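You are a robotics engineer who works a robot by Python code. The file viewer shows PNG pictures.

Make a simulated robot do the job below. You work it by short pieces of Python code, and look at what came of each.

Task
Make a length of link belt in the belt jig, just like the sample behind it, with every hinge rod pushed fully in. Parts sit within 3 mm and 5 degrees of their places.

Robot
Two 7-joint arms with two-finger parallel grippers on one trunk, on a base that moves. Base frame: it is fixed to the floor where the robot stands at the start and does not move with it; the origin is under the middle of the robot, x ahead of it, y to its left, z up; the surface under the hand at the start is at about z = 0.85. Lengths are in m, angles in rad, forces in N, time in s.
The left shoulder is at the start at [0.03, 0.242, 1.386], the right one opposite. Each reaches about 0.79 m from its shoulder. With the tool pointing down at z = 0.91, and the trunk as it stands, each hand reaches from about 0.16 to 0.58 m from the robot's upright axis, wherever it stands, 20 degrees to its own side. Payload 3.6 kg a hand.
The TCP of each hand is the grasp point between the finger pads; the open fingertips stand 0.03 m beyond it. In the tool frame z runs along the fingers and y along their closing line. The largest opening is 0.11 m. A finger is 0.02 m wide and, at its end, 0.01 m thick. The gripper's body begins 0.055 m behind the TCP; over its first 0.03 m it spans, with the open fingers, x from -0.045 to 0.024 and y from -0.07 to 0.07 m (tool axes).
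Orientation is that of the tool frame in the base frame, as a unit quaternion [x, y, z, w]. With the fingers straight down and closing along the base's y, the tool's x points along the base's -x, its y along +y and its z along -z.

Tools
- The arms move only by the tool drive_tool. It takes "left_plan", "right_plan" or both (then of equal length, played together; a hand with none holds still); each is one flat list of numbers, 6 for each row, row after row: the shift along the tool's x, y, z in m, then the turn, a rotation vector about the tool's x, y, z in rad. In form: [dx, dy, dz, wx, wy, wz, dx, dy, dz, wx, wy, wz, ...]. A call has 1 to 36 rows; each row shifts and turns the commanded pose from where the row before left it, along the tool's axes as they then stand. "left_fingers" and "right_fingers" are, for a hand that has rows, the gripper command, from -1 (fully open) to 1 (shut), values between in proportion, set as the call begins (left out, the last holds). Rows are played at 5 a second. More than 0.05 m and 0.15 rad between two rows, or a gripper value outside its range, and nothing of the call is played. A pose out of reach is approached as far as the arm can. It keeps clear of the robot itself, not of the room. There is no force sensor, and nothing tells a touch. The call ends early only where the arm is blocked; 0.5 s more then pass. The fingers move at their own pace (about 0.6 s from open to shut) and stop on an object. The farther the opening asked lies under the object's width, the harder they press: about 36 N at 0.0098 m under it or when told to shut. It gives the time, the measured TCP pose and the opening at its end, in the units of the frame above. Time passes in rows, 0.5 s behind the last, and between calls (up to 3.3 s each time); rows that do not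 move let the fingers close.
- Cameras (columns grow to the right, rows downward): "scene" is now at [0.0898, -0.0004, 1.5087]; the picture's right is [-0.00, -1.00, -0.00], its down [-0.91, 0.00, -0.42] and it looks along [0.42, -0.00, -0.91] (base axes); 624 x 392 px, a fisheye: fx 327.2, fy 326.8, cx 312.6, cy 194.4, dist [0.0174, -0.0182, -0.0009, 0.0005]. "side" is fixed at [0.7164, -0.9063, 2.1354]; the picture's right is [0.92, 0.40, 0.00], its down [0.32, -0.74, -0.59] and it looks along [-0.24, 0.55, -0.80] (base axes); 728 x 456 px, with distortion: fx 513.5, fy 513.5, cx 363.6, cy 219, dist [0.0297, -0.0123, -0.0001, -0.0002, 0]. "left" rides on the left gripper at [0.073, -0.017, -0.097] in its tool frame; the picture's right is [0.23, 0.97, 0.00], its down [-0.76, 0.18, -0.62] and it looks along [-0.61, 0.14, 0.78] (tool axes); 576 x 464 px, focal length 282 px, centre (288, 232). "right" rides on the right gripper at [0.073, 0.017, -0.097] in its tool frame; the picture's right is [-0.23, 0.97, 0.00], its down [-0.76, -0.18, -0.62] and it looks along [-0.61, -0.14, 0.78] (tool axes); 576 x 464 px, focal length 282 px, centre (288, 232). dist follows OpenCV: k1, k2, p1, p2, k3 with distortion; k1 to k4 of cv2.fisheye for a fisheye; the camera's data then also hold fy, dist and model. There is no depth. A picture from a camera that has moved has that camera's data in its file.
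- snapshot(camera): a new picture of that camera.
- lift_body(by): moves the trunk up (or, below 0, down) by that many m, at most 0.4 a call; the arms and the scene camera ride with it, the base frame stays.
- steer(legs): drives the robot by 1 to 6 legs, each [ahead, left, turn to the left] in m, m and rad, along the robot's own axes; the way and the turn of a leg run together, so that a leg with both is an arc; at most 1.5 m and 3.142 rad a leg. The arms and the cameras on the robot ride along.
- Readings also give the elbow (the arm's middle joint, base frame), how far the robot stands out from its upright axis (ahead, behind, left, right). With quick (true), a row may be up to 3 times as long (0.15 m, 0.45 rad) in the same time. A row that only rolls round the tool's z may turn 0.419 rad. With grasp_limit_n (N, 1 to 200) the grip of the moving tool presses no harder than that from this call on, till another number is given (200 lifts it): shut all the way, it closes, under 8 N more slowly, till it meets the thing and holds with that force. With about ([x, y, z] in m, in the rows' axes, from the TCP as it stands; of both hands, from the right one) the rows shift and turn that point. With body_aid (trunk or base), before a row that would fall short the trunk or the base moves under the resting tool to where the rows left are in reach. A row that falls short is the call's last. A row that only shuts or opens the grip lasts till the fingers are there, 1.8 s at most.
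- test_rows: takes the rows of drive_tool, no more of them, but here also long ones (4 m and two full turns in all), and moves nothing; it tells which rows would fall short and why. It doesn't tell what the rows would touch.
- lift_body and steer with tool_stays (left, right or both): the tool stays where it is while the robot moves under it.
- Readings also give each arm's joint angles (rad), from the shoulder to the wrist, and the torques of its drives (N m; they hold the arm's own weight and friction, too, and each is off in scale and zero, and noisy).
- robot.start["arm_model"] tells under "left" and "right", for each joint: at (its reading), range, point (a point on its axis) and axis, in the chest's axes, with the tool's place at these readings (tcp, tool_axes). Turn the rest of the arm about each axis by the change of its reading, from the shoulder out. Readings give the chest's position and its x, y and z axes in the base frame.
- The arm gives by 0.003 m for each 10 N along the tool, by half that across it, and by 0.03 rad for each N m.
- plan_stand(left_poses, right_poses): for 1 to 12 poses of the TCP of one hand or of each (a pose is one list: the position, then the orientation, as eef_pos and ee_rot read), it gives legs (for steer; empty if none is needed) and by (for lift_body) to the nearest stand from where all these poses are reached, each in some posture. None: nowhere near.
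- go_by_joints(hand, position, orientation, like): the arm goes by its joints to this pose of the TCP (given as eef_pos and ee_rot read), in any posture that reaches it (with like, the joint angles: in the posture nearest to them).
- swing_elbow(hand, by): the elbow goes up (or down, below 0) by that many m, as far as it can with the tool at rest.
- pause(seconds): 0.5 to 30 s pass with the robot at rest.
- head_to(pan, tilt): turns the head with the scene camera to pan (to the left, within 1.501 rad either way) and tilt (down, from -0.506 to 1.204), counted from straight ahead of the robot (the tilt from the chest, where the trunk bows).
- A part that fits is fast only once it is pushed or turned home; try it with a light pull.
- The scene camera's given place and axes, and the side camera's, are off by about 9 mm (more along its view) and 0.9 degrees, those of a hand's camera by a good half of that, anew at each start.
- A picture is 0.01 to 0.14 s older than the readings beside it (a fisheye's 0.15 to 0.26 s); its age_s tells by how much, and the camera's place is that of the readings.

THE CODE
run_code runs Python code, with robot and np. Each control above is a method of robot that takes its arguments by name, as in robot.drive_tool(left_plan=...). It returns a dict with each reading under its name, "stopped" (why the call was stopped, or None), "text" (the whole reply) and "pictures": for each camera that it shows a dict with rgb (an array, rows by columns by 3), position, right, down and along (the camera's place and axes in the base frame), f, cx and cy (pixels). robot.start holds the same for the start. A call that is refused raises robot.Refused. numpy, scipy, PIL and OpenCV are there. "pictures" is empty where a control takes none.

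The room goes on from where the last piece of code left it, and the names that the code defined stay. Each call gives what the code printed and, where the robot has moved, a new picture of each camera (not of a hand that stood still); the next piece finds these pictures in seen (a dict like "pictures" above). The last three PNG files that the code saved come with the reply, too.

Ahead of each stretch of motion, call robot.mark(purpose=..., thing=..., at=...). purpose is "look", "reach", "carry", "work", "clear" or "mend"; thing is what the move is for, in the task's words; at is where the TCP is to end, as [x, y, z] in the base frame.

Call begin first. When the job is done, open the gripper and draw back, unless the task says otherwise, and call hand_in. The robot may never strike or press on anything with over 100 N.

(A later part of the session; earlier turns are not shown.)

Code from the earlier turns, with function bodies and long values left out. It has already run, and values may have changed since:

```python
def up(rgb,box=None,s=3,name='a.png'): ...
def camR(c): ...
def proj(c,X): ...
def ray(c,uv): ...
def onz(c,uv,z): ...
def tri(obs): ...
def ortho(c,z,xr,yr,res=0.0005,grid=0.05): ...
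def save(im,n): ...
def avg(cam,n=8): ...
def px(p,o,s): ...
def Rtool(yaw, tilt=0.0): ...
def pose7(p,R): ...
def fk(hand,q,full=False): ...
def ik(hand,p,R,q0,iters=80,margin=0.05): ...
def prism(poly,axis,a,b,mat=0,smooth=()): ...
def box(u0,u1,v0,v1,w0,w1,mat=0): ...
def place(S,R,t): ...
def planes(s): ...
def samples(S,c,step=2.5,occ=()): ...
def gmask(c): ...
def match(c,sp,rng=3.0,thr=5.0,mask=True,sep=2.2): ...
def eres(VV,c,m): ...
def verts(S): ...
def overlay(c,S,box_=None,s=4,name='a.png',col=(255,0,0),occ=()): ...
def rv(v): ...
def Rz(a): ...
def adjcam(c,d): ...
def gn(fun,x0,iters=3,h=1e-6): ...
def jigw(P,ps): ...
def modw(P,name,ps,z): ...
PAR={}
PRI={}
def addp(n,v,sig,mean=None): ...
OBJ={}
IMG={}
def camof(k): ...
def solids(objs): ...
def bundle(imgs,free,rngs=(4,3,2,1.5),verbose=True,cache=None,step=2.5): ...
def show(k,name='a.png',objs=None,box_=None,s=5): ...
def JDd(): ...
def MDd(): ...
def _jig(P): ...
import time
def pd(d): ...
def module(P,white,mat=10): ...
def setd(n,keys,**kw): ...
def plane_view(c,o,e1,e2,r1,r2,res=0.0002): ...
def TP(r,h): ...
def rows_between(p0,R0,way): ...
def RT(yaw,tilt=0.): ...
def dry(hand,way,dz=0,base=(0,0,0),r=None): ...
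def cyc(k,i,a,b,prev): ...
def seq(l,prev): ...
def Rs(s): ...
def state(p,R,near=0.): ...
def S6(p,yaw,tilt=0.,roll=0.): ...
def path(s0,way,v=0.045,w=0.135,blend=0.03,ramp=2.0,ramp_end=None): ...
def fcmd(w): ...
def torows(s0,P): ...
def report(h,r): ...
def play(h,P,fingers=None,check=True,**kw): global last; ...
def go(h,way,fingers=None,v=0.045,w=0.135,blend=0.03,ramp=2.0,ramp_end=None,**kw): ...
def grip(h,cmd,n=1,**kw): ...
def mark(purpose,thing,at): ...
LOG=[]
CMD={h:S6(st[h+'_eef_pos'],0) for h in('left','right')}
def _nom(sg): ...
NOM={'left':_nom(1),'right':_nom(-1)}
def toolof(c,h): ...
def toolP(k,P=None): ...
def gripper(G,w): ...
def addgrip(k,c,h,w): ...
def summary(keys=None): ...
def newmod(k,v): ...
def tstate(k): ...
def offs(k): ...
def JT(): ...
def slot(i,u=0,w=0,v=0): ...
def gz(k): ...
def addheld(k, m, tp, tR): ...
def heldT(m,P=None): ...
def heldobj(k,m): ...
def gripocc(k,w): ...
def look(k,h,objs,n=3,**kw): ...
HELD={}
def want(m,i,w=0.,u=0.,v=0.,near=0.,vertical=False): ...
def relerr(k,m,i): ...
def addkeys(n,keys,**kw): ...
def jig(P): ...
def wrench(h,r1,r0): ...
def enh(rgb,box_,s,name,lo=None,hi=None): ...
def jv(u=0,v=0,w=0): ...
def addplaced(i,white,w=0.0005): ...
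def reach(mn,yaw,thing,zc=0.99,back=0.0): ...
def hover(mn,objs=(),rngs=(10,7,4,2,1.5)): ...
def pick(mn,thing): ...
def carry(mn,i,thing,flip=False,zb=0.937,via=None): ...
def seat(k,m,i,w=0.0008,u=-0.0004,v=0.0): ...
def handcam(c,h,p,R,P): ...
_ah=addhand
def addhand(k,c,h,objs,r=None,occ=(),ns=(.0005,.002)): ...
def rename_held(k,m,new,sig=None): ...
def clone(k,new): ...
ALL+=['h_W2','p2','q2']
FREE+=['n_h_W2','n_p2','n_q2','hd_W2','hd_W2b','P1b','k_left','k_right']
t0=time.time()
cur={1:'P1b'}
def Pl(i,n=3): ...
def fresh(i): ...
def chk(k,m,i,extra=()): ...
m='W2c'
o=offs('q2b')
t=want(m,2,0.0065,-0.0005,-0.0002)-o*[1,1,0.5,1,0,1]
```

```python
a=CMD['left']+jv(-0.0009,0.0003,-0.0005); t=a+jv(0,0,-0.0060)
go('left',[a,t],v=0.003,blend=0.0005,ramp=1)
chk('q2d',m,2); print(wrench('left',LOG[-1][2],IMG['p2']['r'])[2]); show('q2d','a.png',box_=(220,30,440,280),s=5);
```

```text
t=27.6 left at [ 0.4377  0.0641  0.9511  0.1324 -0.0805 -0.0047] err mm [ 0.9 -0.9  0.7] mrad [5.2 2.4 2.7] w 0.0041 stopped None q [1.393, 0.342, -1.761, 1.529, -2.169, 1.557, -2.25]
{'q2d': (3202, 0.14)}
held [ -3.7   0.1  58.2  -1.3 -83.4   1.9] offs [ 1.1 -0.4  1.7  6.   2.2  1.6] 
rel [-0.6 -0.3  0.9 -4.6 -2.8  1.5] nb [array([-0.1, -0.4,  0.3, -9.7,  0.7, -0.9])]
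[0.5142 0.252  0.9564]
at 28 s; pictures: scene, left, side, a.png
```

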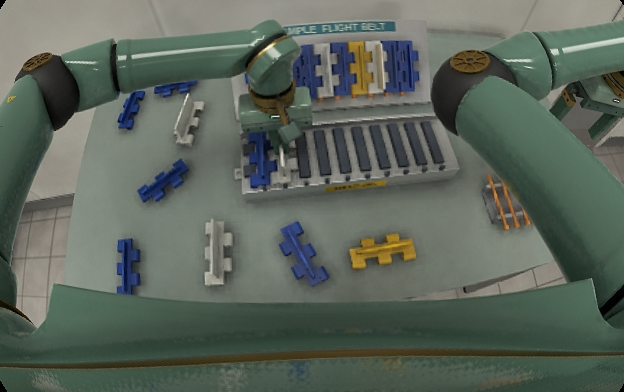

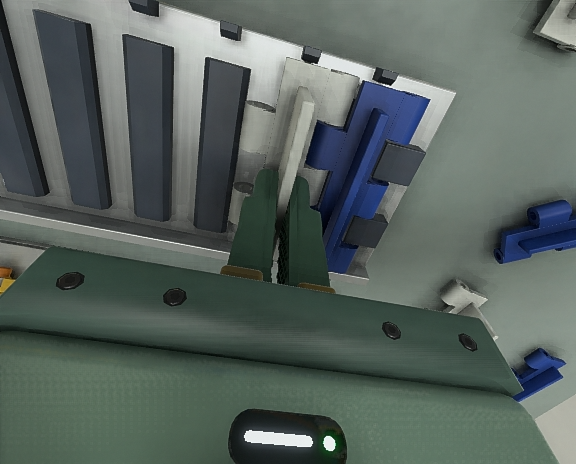

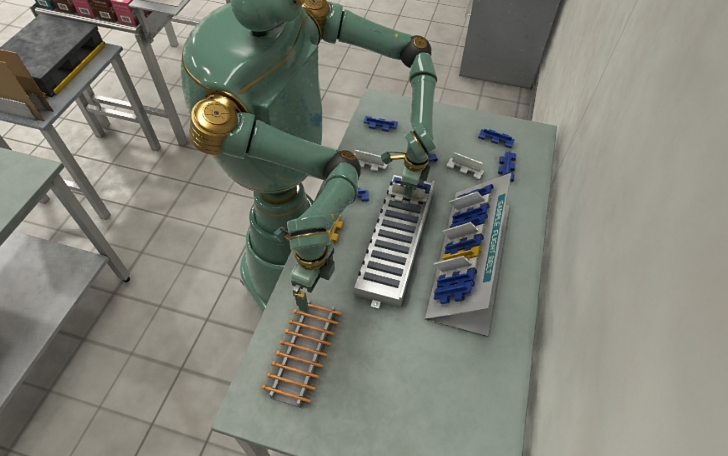

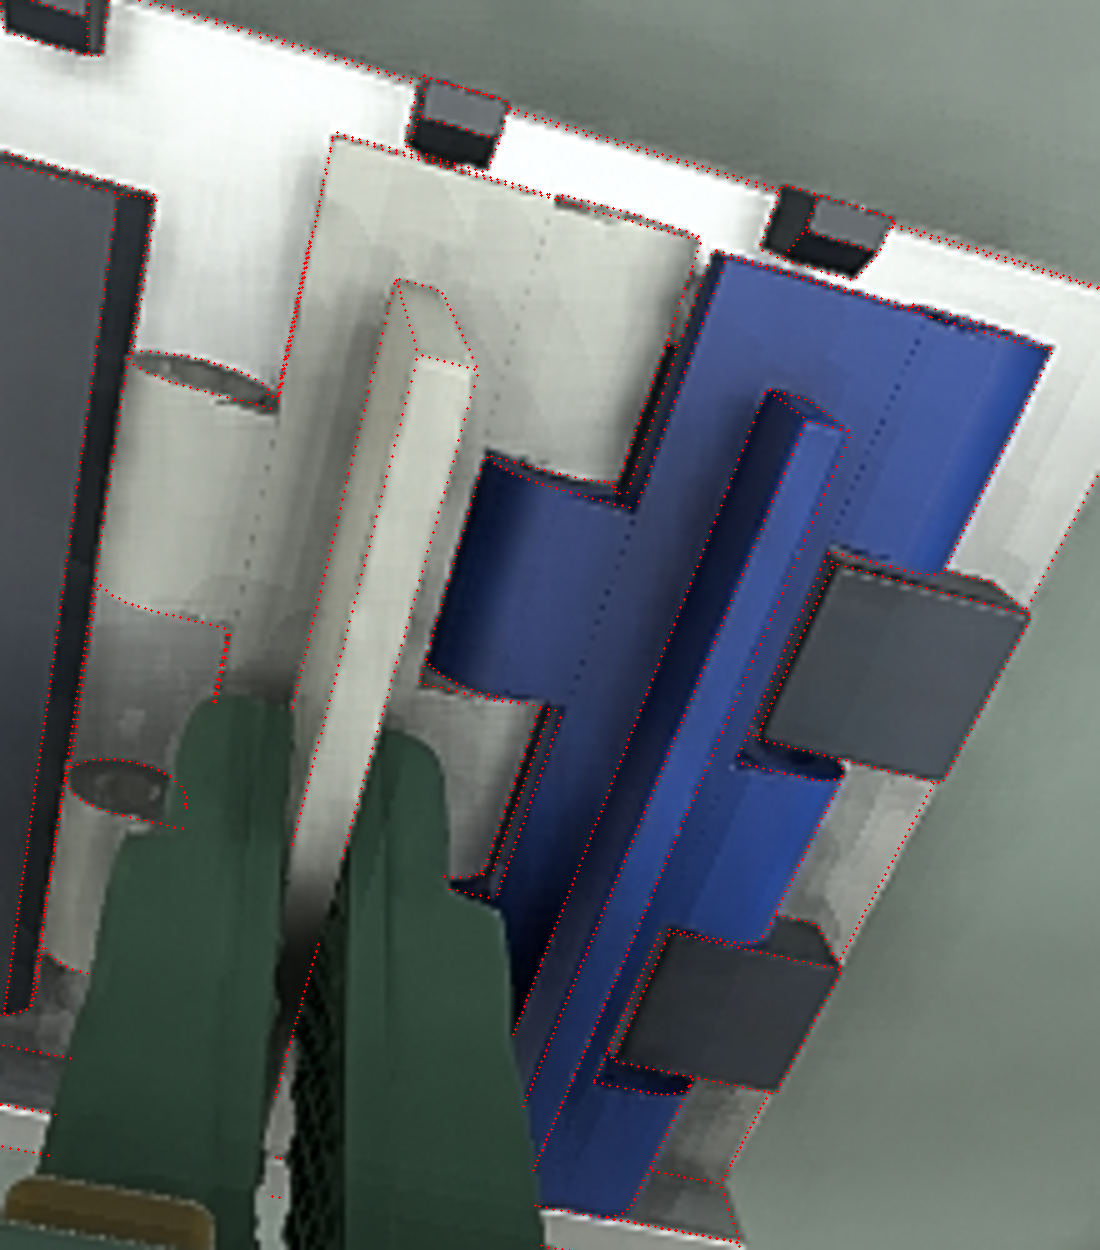

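```python
def release(m,i,thing):
    mark('clear',thing,CMD['left']+jv(w=.05)); grip('left',fcmd(0.022))
    k='e%d'%i; addplaced(i,m[0]=='W',0.0002); nb=[fresh(i-1)]; look(k,'left',Pl(i)+['P%d'%i]); bundle([k],['n_'+k,'P%d'%i]+nb,(4,3,2,1.5))
    d=PAR['P%d'%i]*1000; print('placed',np.round(d,1),'nb',np.round(PAR[nb[0]]*1000,1)); show(k,'b.png',box_=(130,0,470,300),s=3.5)
    assert abs(d[2])<1.5 and np.abs(d[3:]).max()<25
release(m,2,'first white belt module')
reach('Bb',10,'second blue belt module',zc=1.005); hover('Bb')
```

```text
t=28.1 left at [ 0.4382  0.0639  0.9506  0.1344 -0.0805 -0.0046] err mm [ 1.4 -1.1  0.2] mrad [7.2 2.4 2.8] w 0.022 stopped None q [1.393, 0.34, -1.763, 1.525, -2.168, 1.557, -2.253]
{'e2': (3130, 0.14)}
placed [-0.7 -0.2  0.9  0.3  1.8  1.3] nb [-0.  -0.3  0.2 -9.2  3.2  0.8]
t=31.2 left at [0.2168 0.3716 0.9266 0.1621 0.0022 0.0018] err mm [-0.4  1.1  1. ] mrad [-2.4  2.2  1.8] w 0.022 stopped None q [1.311, 1.56, -2.073, 2.349, -2.557, 1.203, -2.328]
{'h_Bb': (479, 0.35)}
moved mm [ 0.789  -0.0106  2.0409] offs [-0.55   -0.2427  2.5902  1.0874  1.9821  1.0323]
at 31 s; pictures: scene, left, side, b.png, a.png
```

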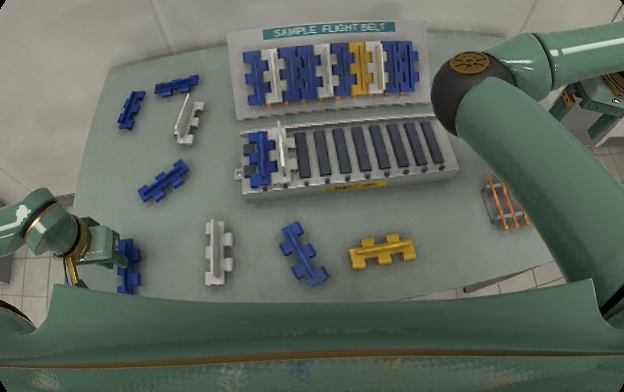

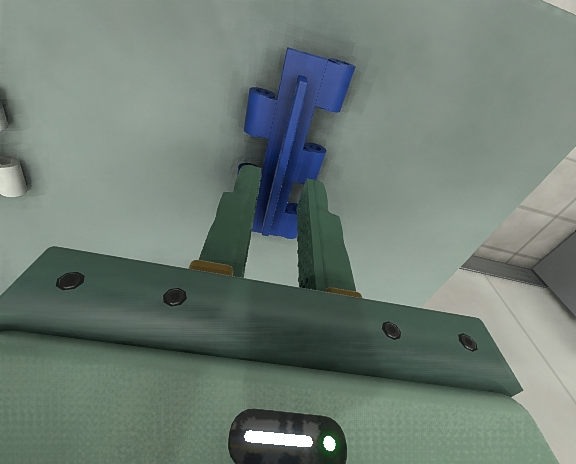

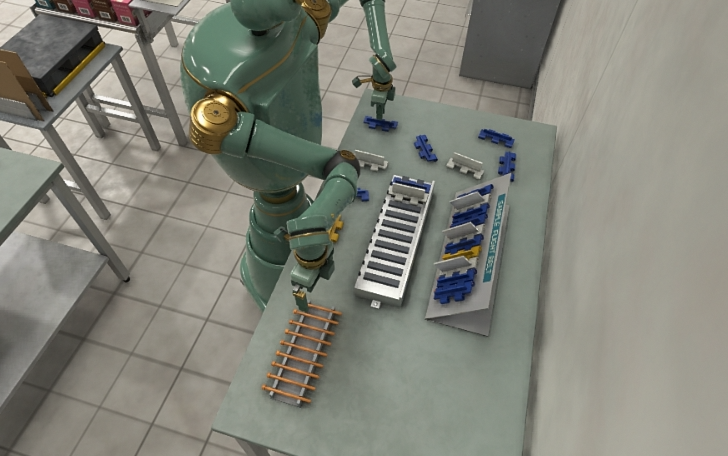

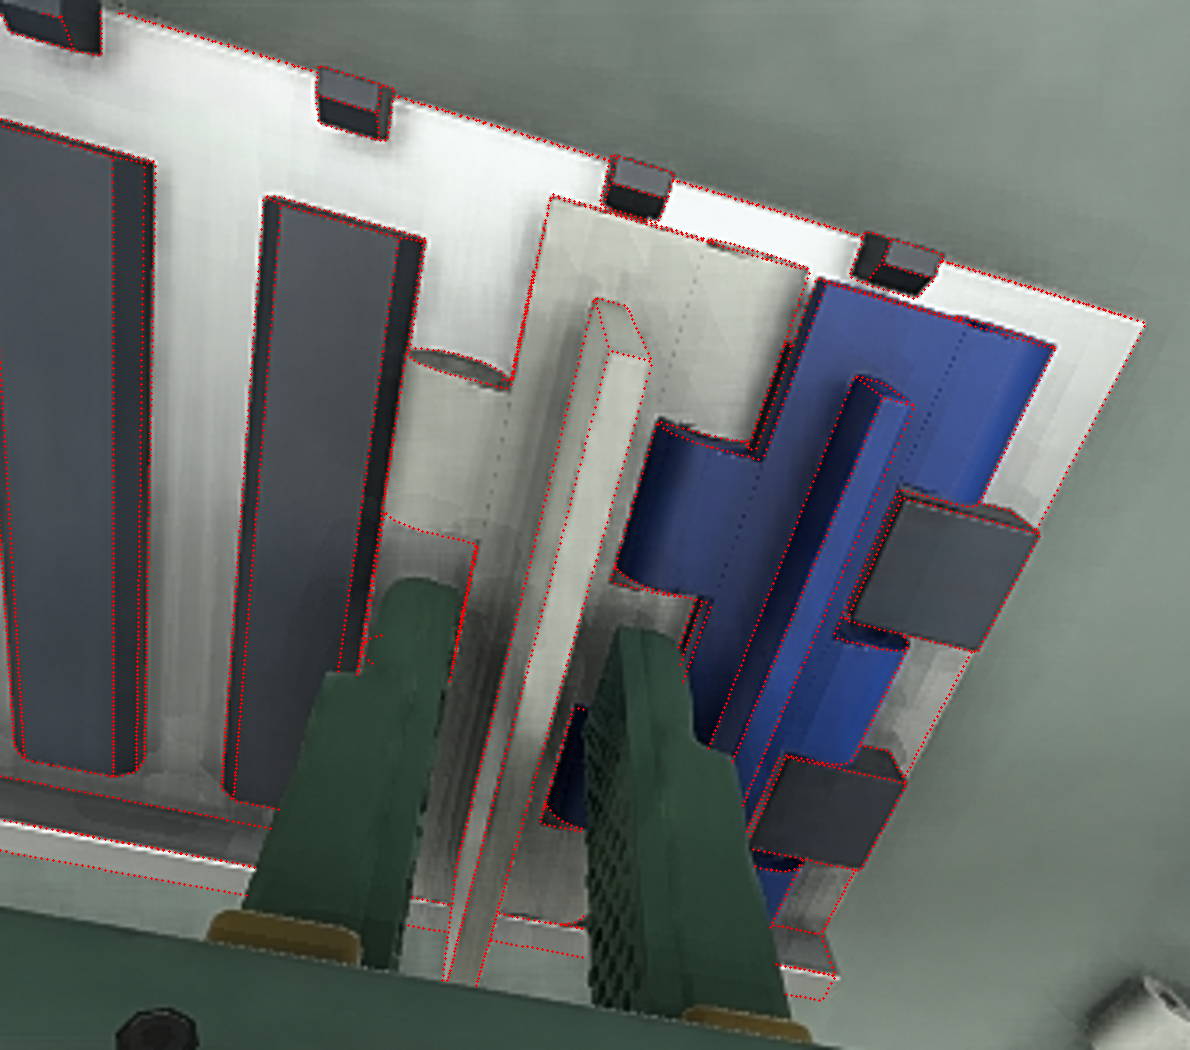

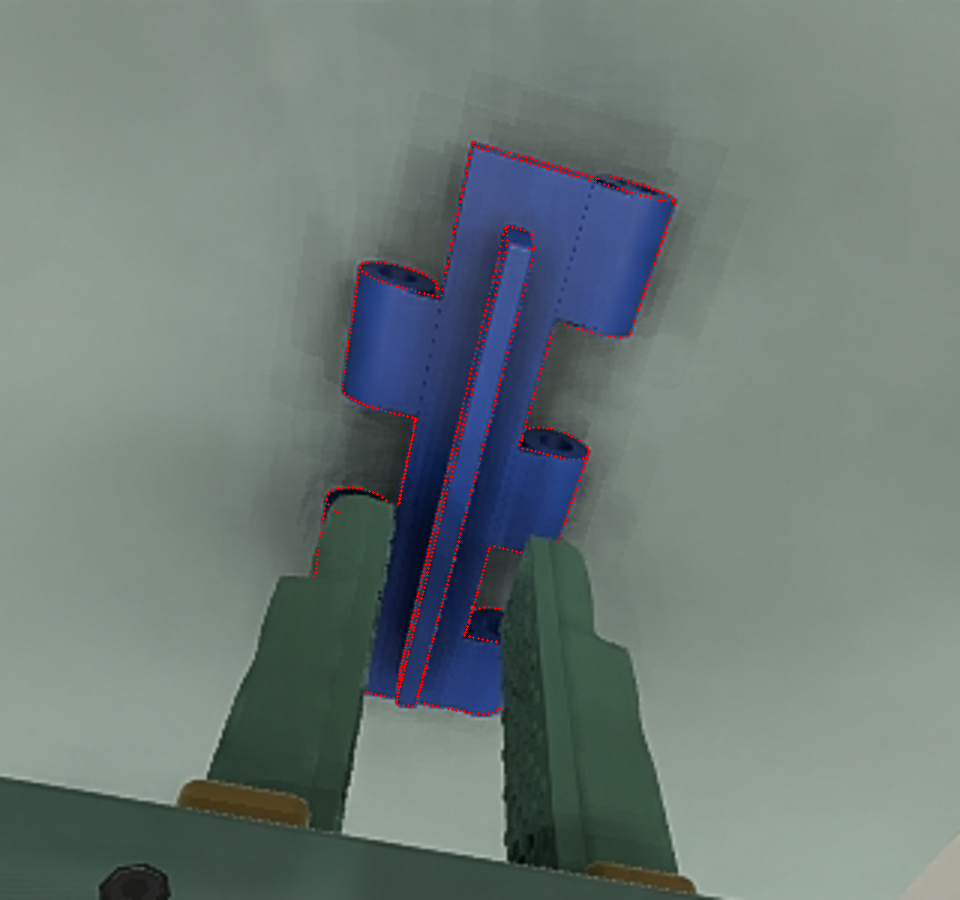

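```python
def hover(mn,objs=(),rngs=(10,7,4,2)):
    k='h_'+mn; look(k,'left',[mn]+list(objs)); old=PAR[mn].copy()
    bundle([k],[mn],rngs,verbose=False); bundle([k],[mn,'n_'+k],(2,1.5)); print('moved mm',(PAR[mn]-old)*1000,'offs',offs(k)*1000); show(k,'a.png',box_=(130,0,450,300),s=3); return k
bundle(['h_Bb'],['Bb','n_h_Bb'],(2,1.5)); print(offs('h_Bb')*1000)
UA=-0.0007
def carry(mn,i,thing,flip=False,zb=0.958,via=None):
    hv=want(mn,i,0.0205,u=UA,v=-0.0005,near=(np.pi if flip else 0.1),vertical=True)
    mark('carry',thing,want(mn,i,0.001))
    a=CMD['left'].copy(); a[2]=zb+gz(mn)-0.01; b=hv.copy(); b[2]=zb+gz(mn)+0.004
    way=[a]+([] if via is None else [v for v in via(a,b)])+[b,hv]
    go('left',way,blend=[0.04]*(len(way)-2)+[0.008],ramp_end=3)
    chk('p%d'%i,mn,i); show('p%d'%i,'a.png',box_=(130,0,470,300),s=4)
def step(k,k2,m,i,w,u=None,v=-0.0003,sp=0.003,drop=0.0008):
    # correct sideways first (while sinking by drop), then straight down to height w
    u=UA if u is None else u
    o=offs(k); t=want(m,i,w,u,v,near=CMD['left'][3]); s=tstate(k)
    dr=t[3:]-s[3:]; dr=np.where(np.abs(dr)>0.004,dr*0.7,0); t[3:]=s[3:]+dr
    tt,Rm=heldT(m); t[:3]=slot(i,u,w,v)-Rs(t)@tt; t=t-o
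    mid=t.copy(); mid[2]=max(t[2],CMD['left'][2]-drop); print('corr',np.round((t-CMD['left'])*1000,1))
    go('left',[mid,t] if mid[2]>t[2]+1e-4 else [t],v=sp,blend=0.0005,ramp=1,ramp_end=1)
    chk(k2,m,i); print('force',np.round(wrench('left',LOG[-1][2],IMG['p%d'%i]['r'])[2],1)); show(k2,'a.png',box_=(130,0,470,300),s=4)
m='Bb'; pick(m,'second blue belt module'); carry(m,3,'second blue belt module')
```

```text
{'h_Bb': (480, 0.29)}
[-0.5518 -0.2479  2.0846  1.086   1.7735  1.3422]
t=32.3 left at [0.2178 0.3704 0.8945 0.1621 0.0023 0.0038] err mm [-0.6 -0.2  0.6] mrad [-5.3  2.3  3.8] w 0.022 stopped None q [1.246, 1.477, -2.103, 2.262, -2.594, 1.105, -2.234]
t=32.8 left at [0.2181 0.3705 0.8945 0.1723 0.0002 0.002 ] err mm [-0.3 -0.1  0.6] mrad [4.8 0.2 2. ] w 0.0035 stopped None q [1.244, 1.477, -2.101, 2.26, -2.592, 1.105, -2.227]
t=36.9 left at [0.4416 0.0252 0.9629 0.1341 0.0003 0.004 ] err mm [-0.2 -1.   2.3] mrad [4.3 0.3 4. ] w 0.0035 stopped None q [1.401, 0.237, -1.751, 1.506, -2.258, 1.587, -2.162]
{'p3': (3533, 0.13)}
held [ 1.2  0.  47.2  3.3  1.  -0.2] offs [-0.8 -1.   1.9  4.   0.2  3.4] 
rel [-2.8 -1.2 22.5  0.1  0.8  4.3] nb [array([-0.6, -0.1,  0.4, -0.2, -2.4,  4.8])]
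at 37 s; pictures: scene, left, side, a.png
```

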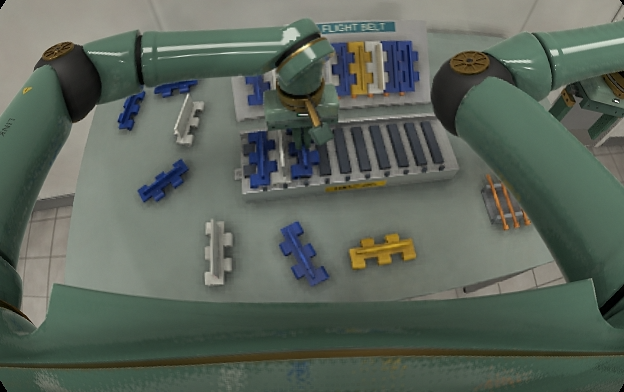

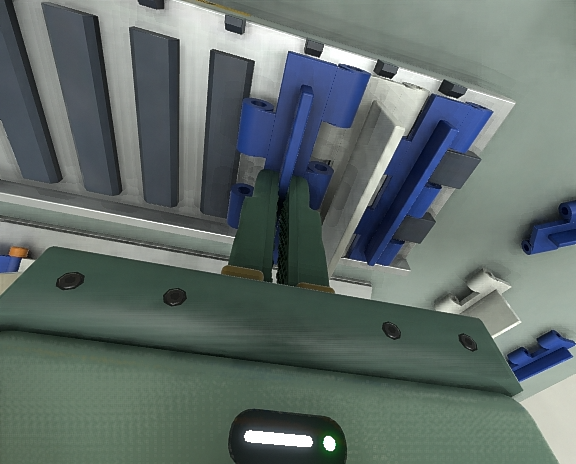

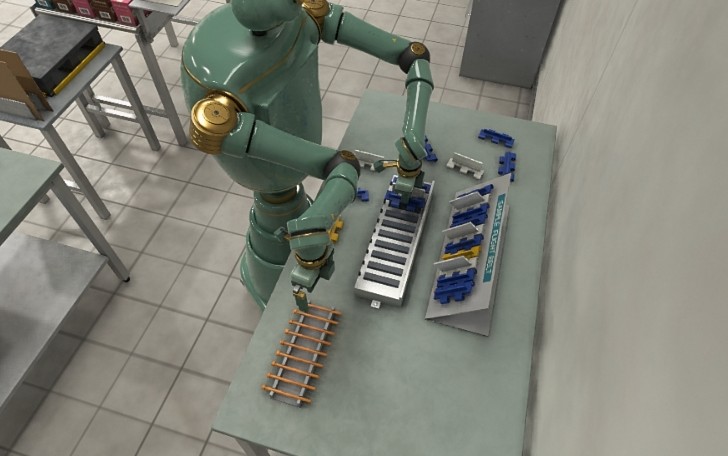

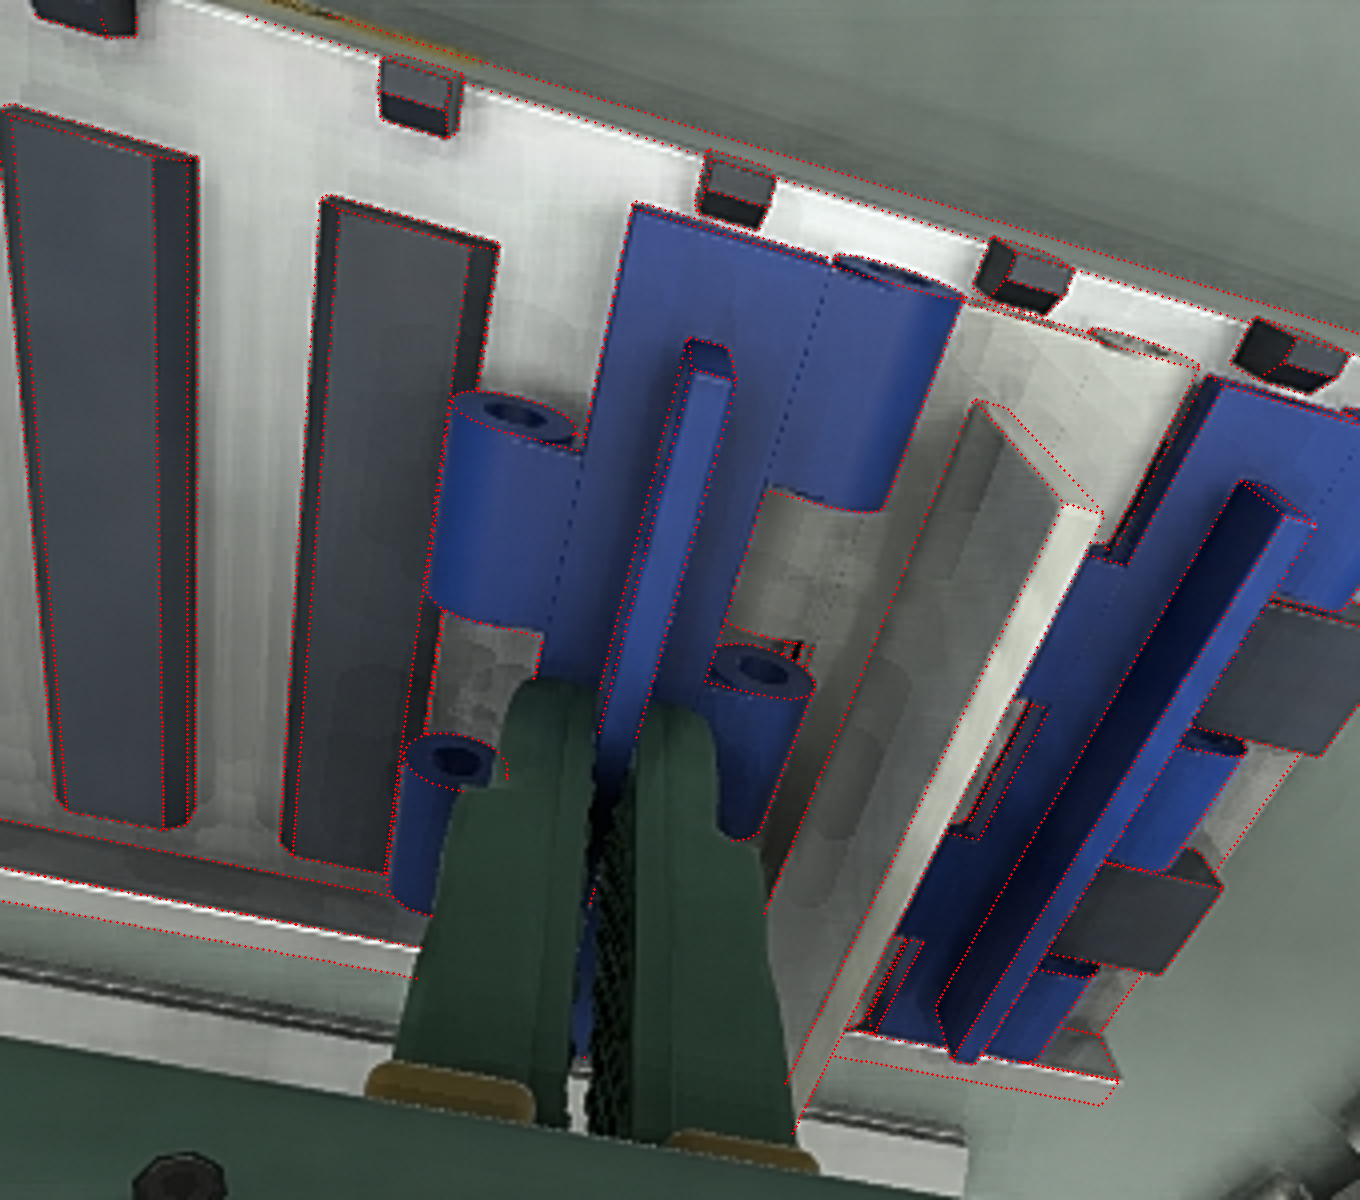

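```python
def ok(k,m,i,u=None,tol=0.00045):
    e=relerr(k,m,i); u=UA if u is None else u
    return abs(e[0][0]-u*1000)<tol*1000+1e-9 and abs(e[0][1]+0.3)<0.9 and abs(e[1][2])<10
step('p3','p3b',m,3,0.0168,drop=0.003,sp=0.004)
print(ok('p3b',m,3))
if ok('p3b',m,3): step('p3b','q3',m,3,0.0002,drop=0.0003)
```

```text
corr [ 2.   1.2 -5.7 -3.   0.   0. ]
t=37.8 left at [0.4447 0.0284 0.9566 0.1341 0.0023 0.0039] err mm [0.9 1.1 1.7] mrad [7.3 2.3 3.9] w 0.0035 stopped None q [1.393, 0.237, -1.756, 1.489, -2.258, 1.574, -2.171]
{'p3b': (3587, 0.14)}
held [ 1.3 -0.1 47.1  3.7  2.8  0.6] offs [0.2 0.2 2.  7.1 0.8 3.9] 
rel [ 0.4  0.7 17.   0.2  2.   3.5] nb [array([-0.6, -0.3,  0.7,  0.7, -2.9,  4.7])]
force [-0.7  0.1  1.8]
False
at 38 s; pictures: scene, left, side, a.png
```

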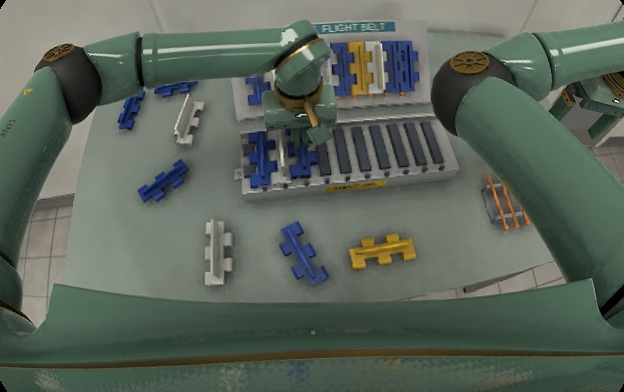

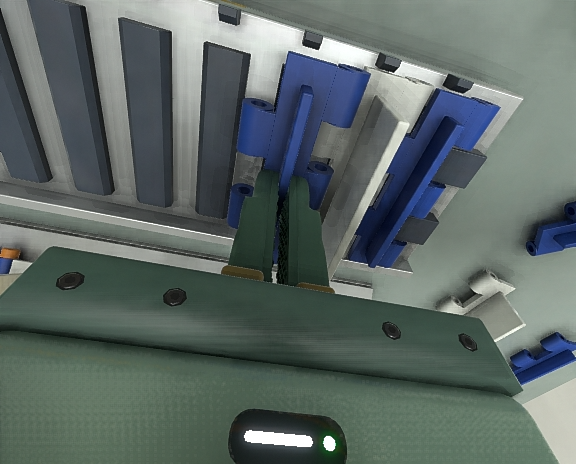

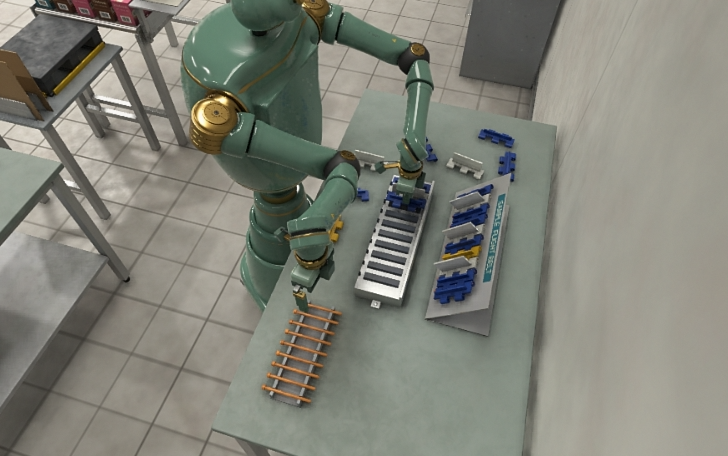

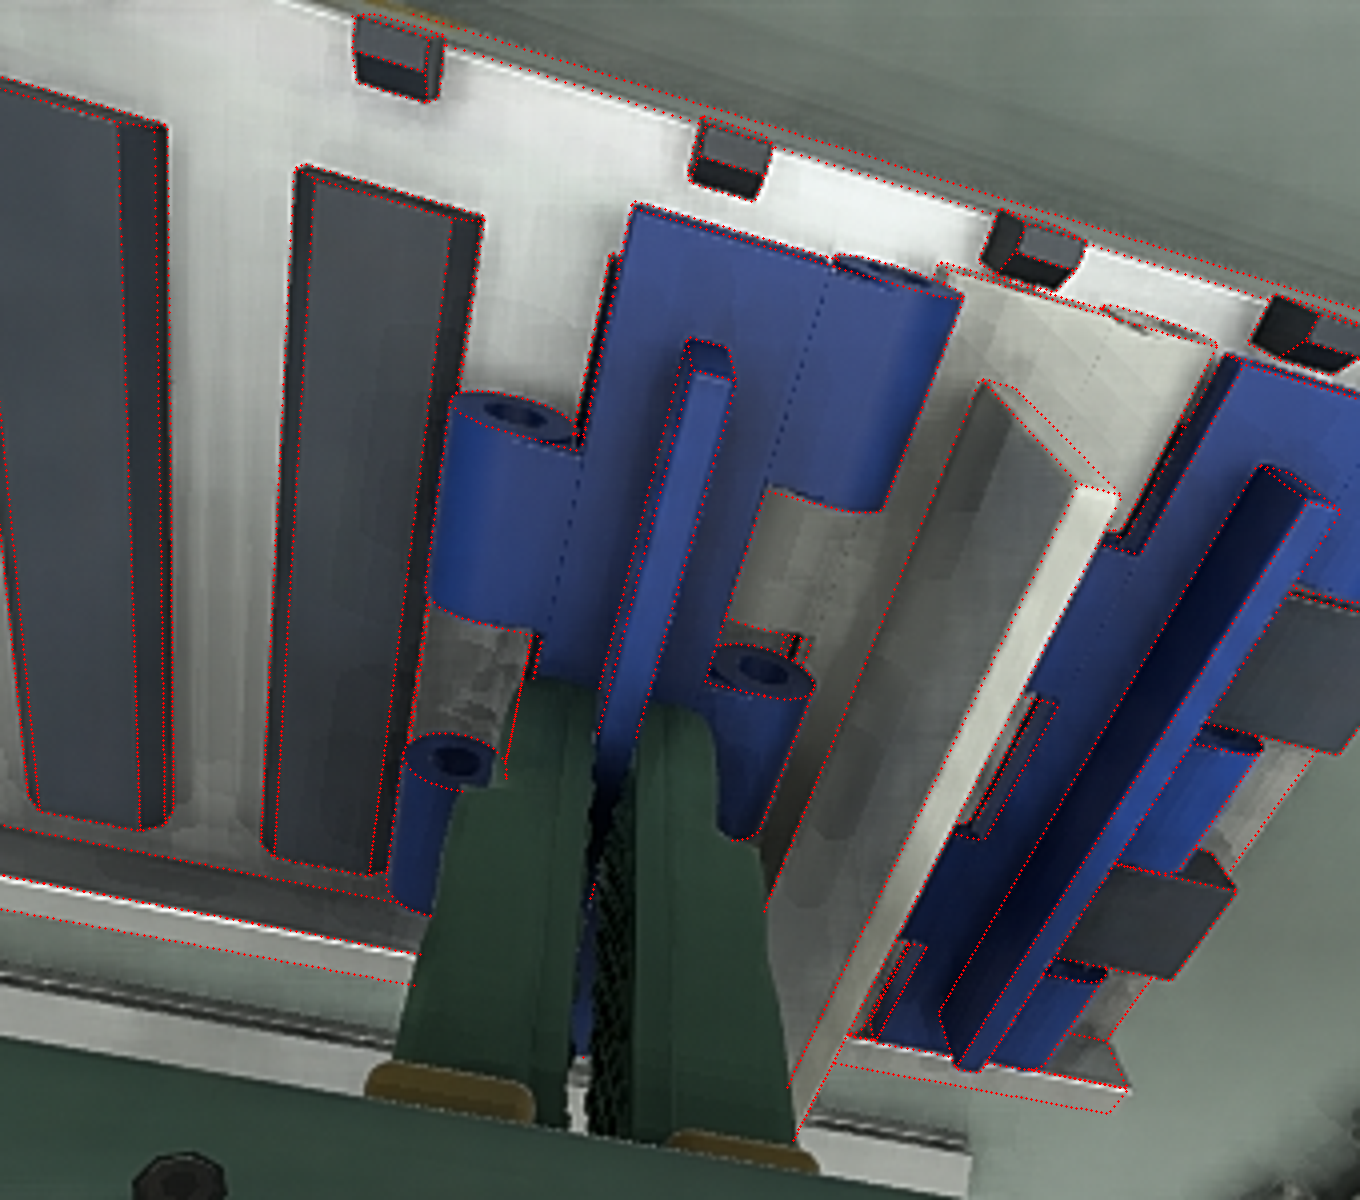

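```python
step('p3b','p3c',m,3,0.0163,drop=0.003,sp=0.004)
print(ok('p3c',m,3))
if ok('p3c',m,3): step('p3c','q3',m,3,0.0002,drop=0.0003)
```

```text
corr [-1.  -1.1 -0.7  0.   0.   0. ]
t=38.3 left at [0.4437 0.0271 0.9556 0.1341 0.0003 0.004 ] err mm [0.8 0.9 1.4] mrad [7.3 0.3 4. ] w 0.0035 stopped None q [1.391, 0.234, -1.756, 1.489, -2.258, 1.574, -2.169]
{'p3c': (3575, 0.14)}
held [ 1.3 -0.1 47.1  4.1  2.7  0.7] offs [0.5 0.2 2.2 7.1 0.8 3.9] 
rel [-0.4 -0.3 16.5 -0.2  1.9  3.4] nb [array([-0.7, -0.1,  0.3,  0.2,  0.2,  5.6])]
force [-0.7 -0.   1.8]
True
corr [ -0.3  -0.  -16.3   0.    0.    0. ]
t=39.9 left at [0.4428 0.0278 0.9398 0.1341 0.0003 0.004 ] err mm [0.2 1.6 1.9] mrad [7.3 0.3 4. ] w 0.0035 stopped None q [1.363, 0.225, -1.766, 1.457, -2.267, 1.545, -2.169]
{'q3': (3634, 0.15)}
held [ 1.3 -0.  46.8  1.8  3.   1.5] offs [ 0.7  0.2  2.6  6.7 -0.3  3.9] 
rel [-0.6 -0.3  0.9  2.2  3.3  2.3] nb [array([-1. , -0.4,  1.1,  3.8, -4.2, -0.2])]
force [-1.   1.6  4.5]
at 40 s; pictures: scene, left, side, a.png
```

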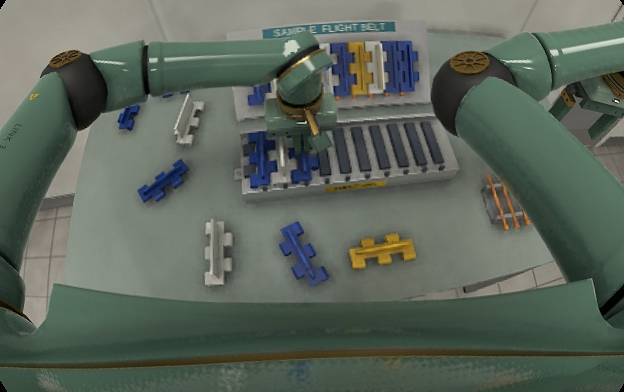

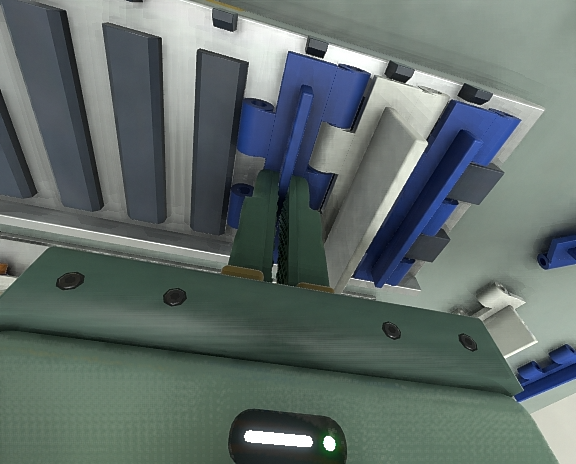

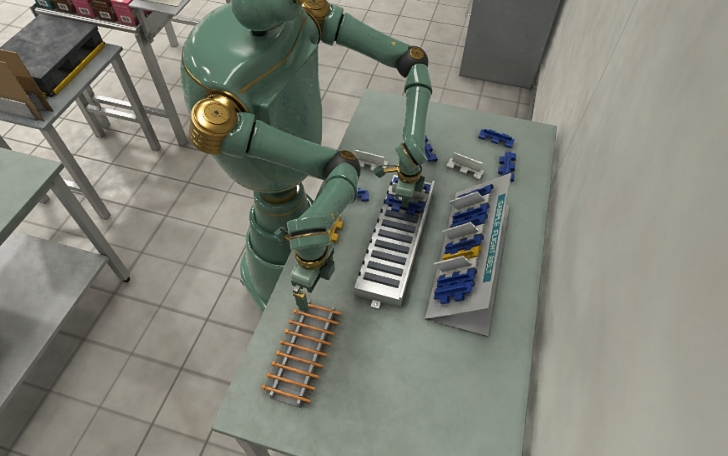

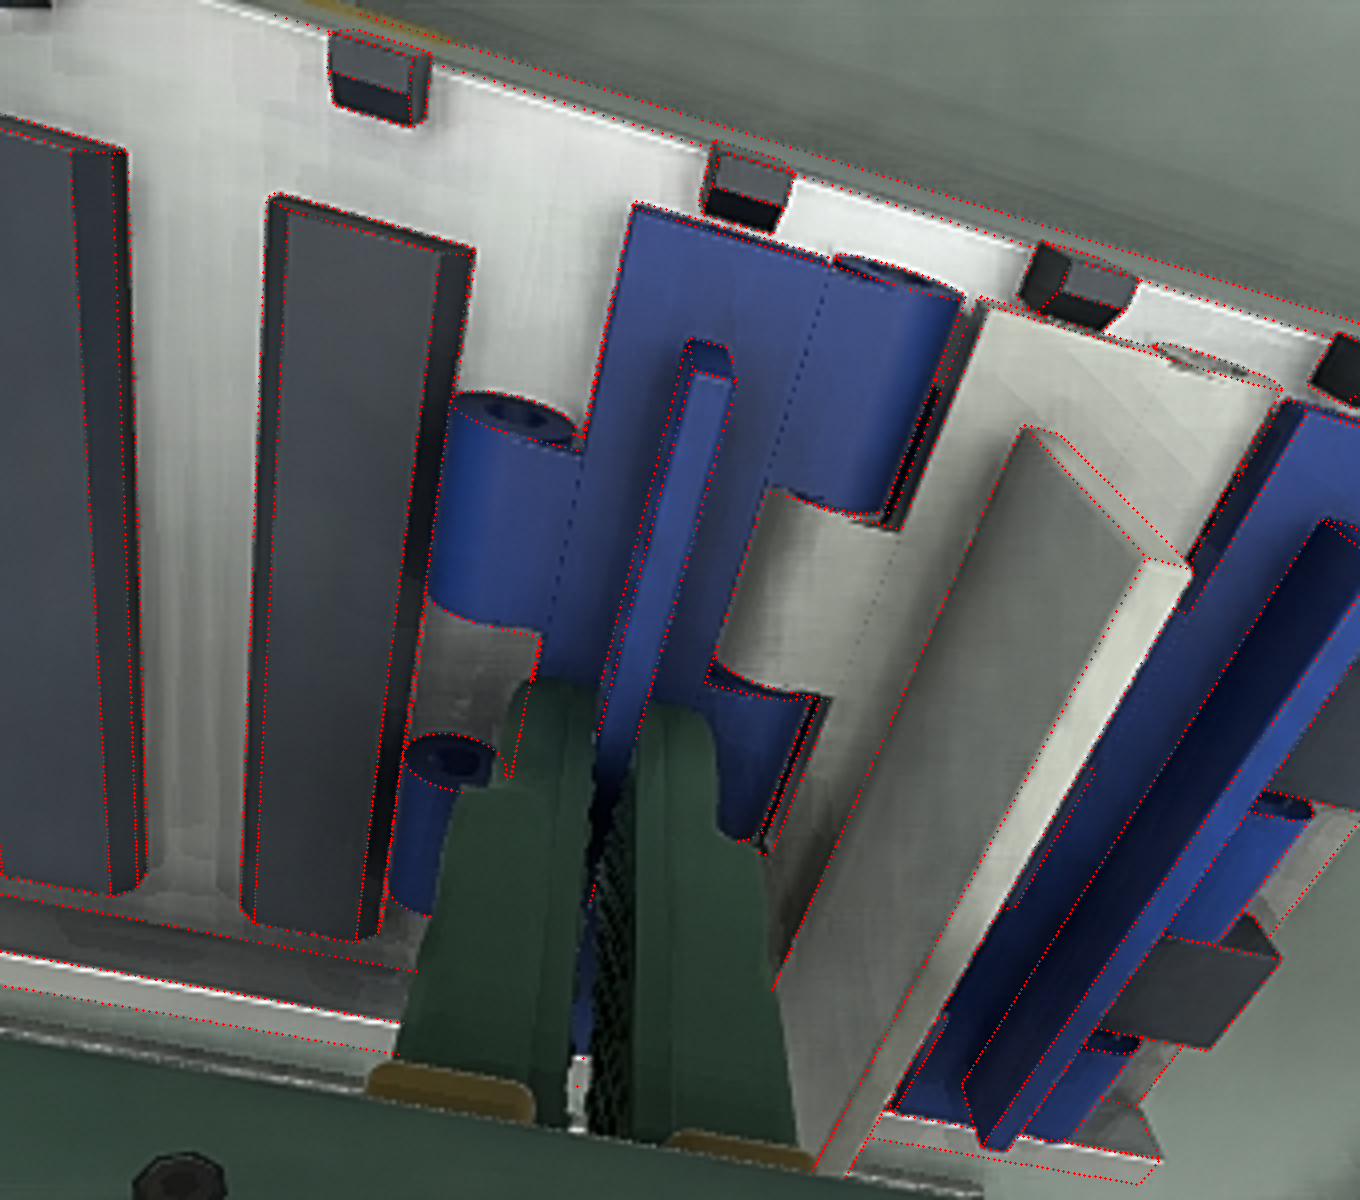

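```python
release(m,3,'second blue belt module')
reach('Bd',130,'third blue belt module',zc=1.005); hover('Bd')
```

```text
t=40.7 left at [0.4424 0.028  0.94   0.1261 0.0003 0.004 ] err mm [-0.2  1.8  2.1] mrad [-0.7  0.3  4. ] w 0.022 stopped None q [1.363, 0.225, -1.768, 1.461, -2.267, 1.543, -2.171]
{'e3': (3628, 0.15)}
placed [ -0.9  -0.3   0.8 -10.5   5.   -5.2] nb [-1.  -0.3  1.   3.4 -4.7  0.3]
t=45.0 left at [ 0.4029  0.3216  0.9256  2.2698 -0.0017  0.0036] err mm [-1.   1.3  0. ] mrad [ 2.6 -1.7  3.6] w 0.022 stopped None q [1.047, 1.056, -1.435, 1.819, -2.389, 1.52, -0.518]
{'h_Bd': (460, 0.45)}
moved mm [-3.7596 -1.8221  0.6901] offs [-2.5119 -1.2596  1.4729  4.3159 -1.4054  2.5351]
at 45 s; pictures: scene, left, side, b.png, a.png
```

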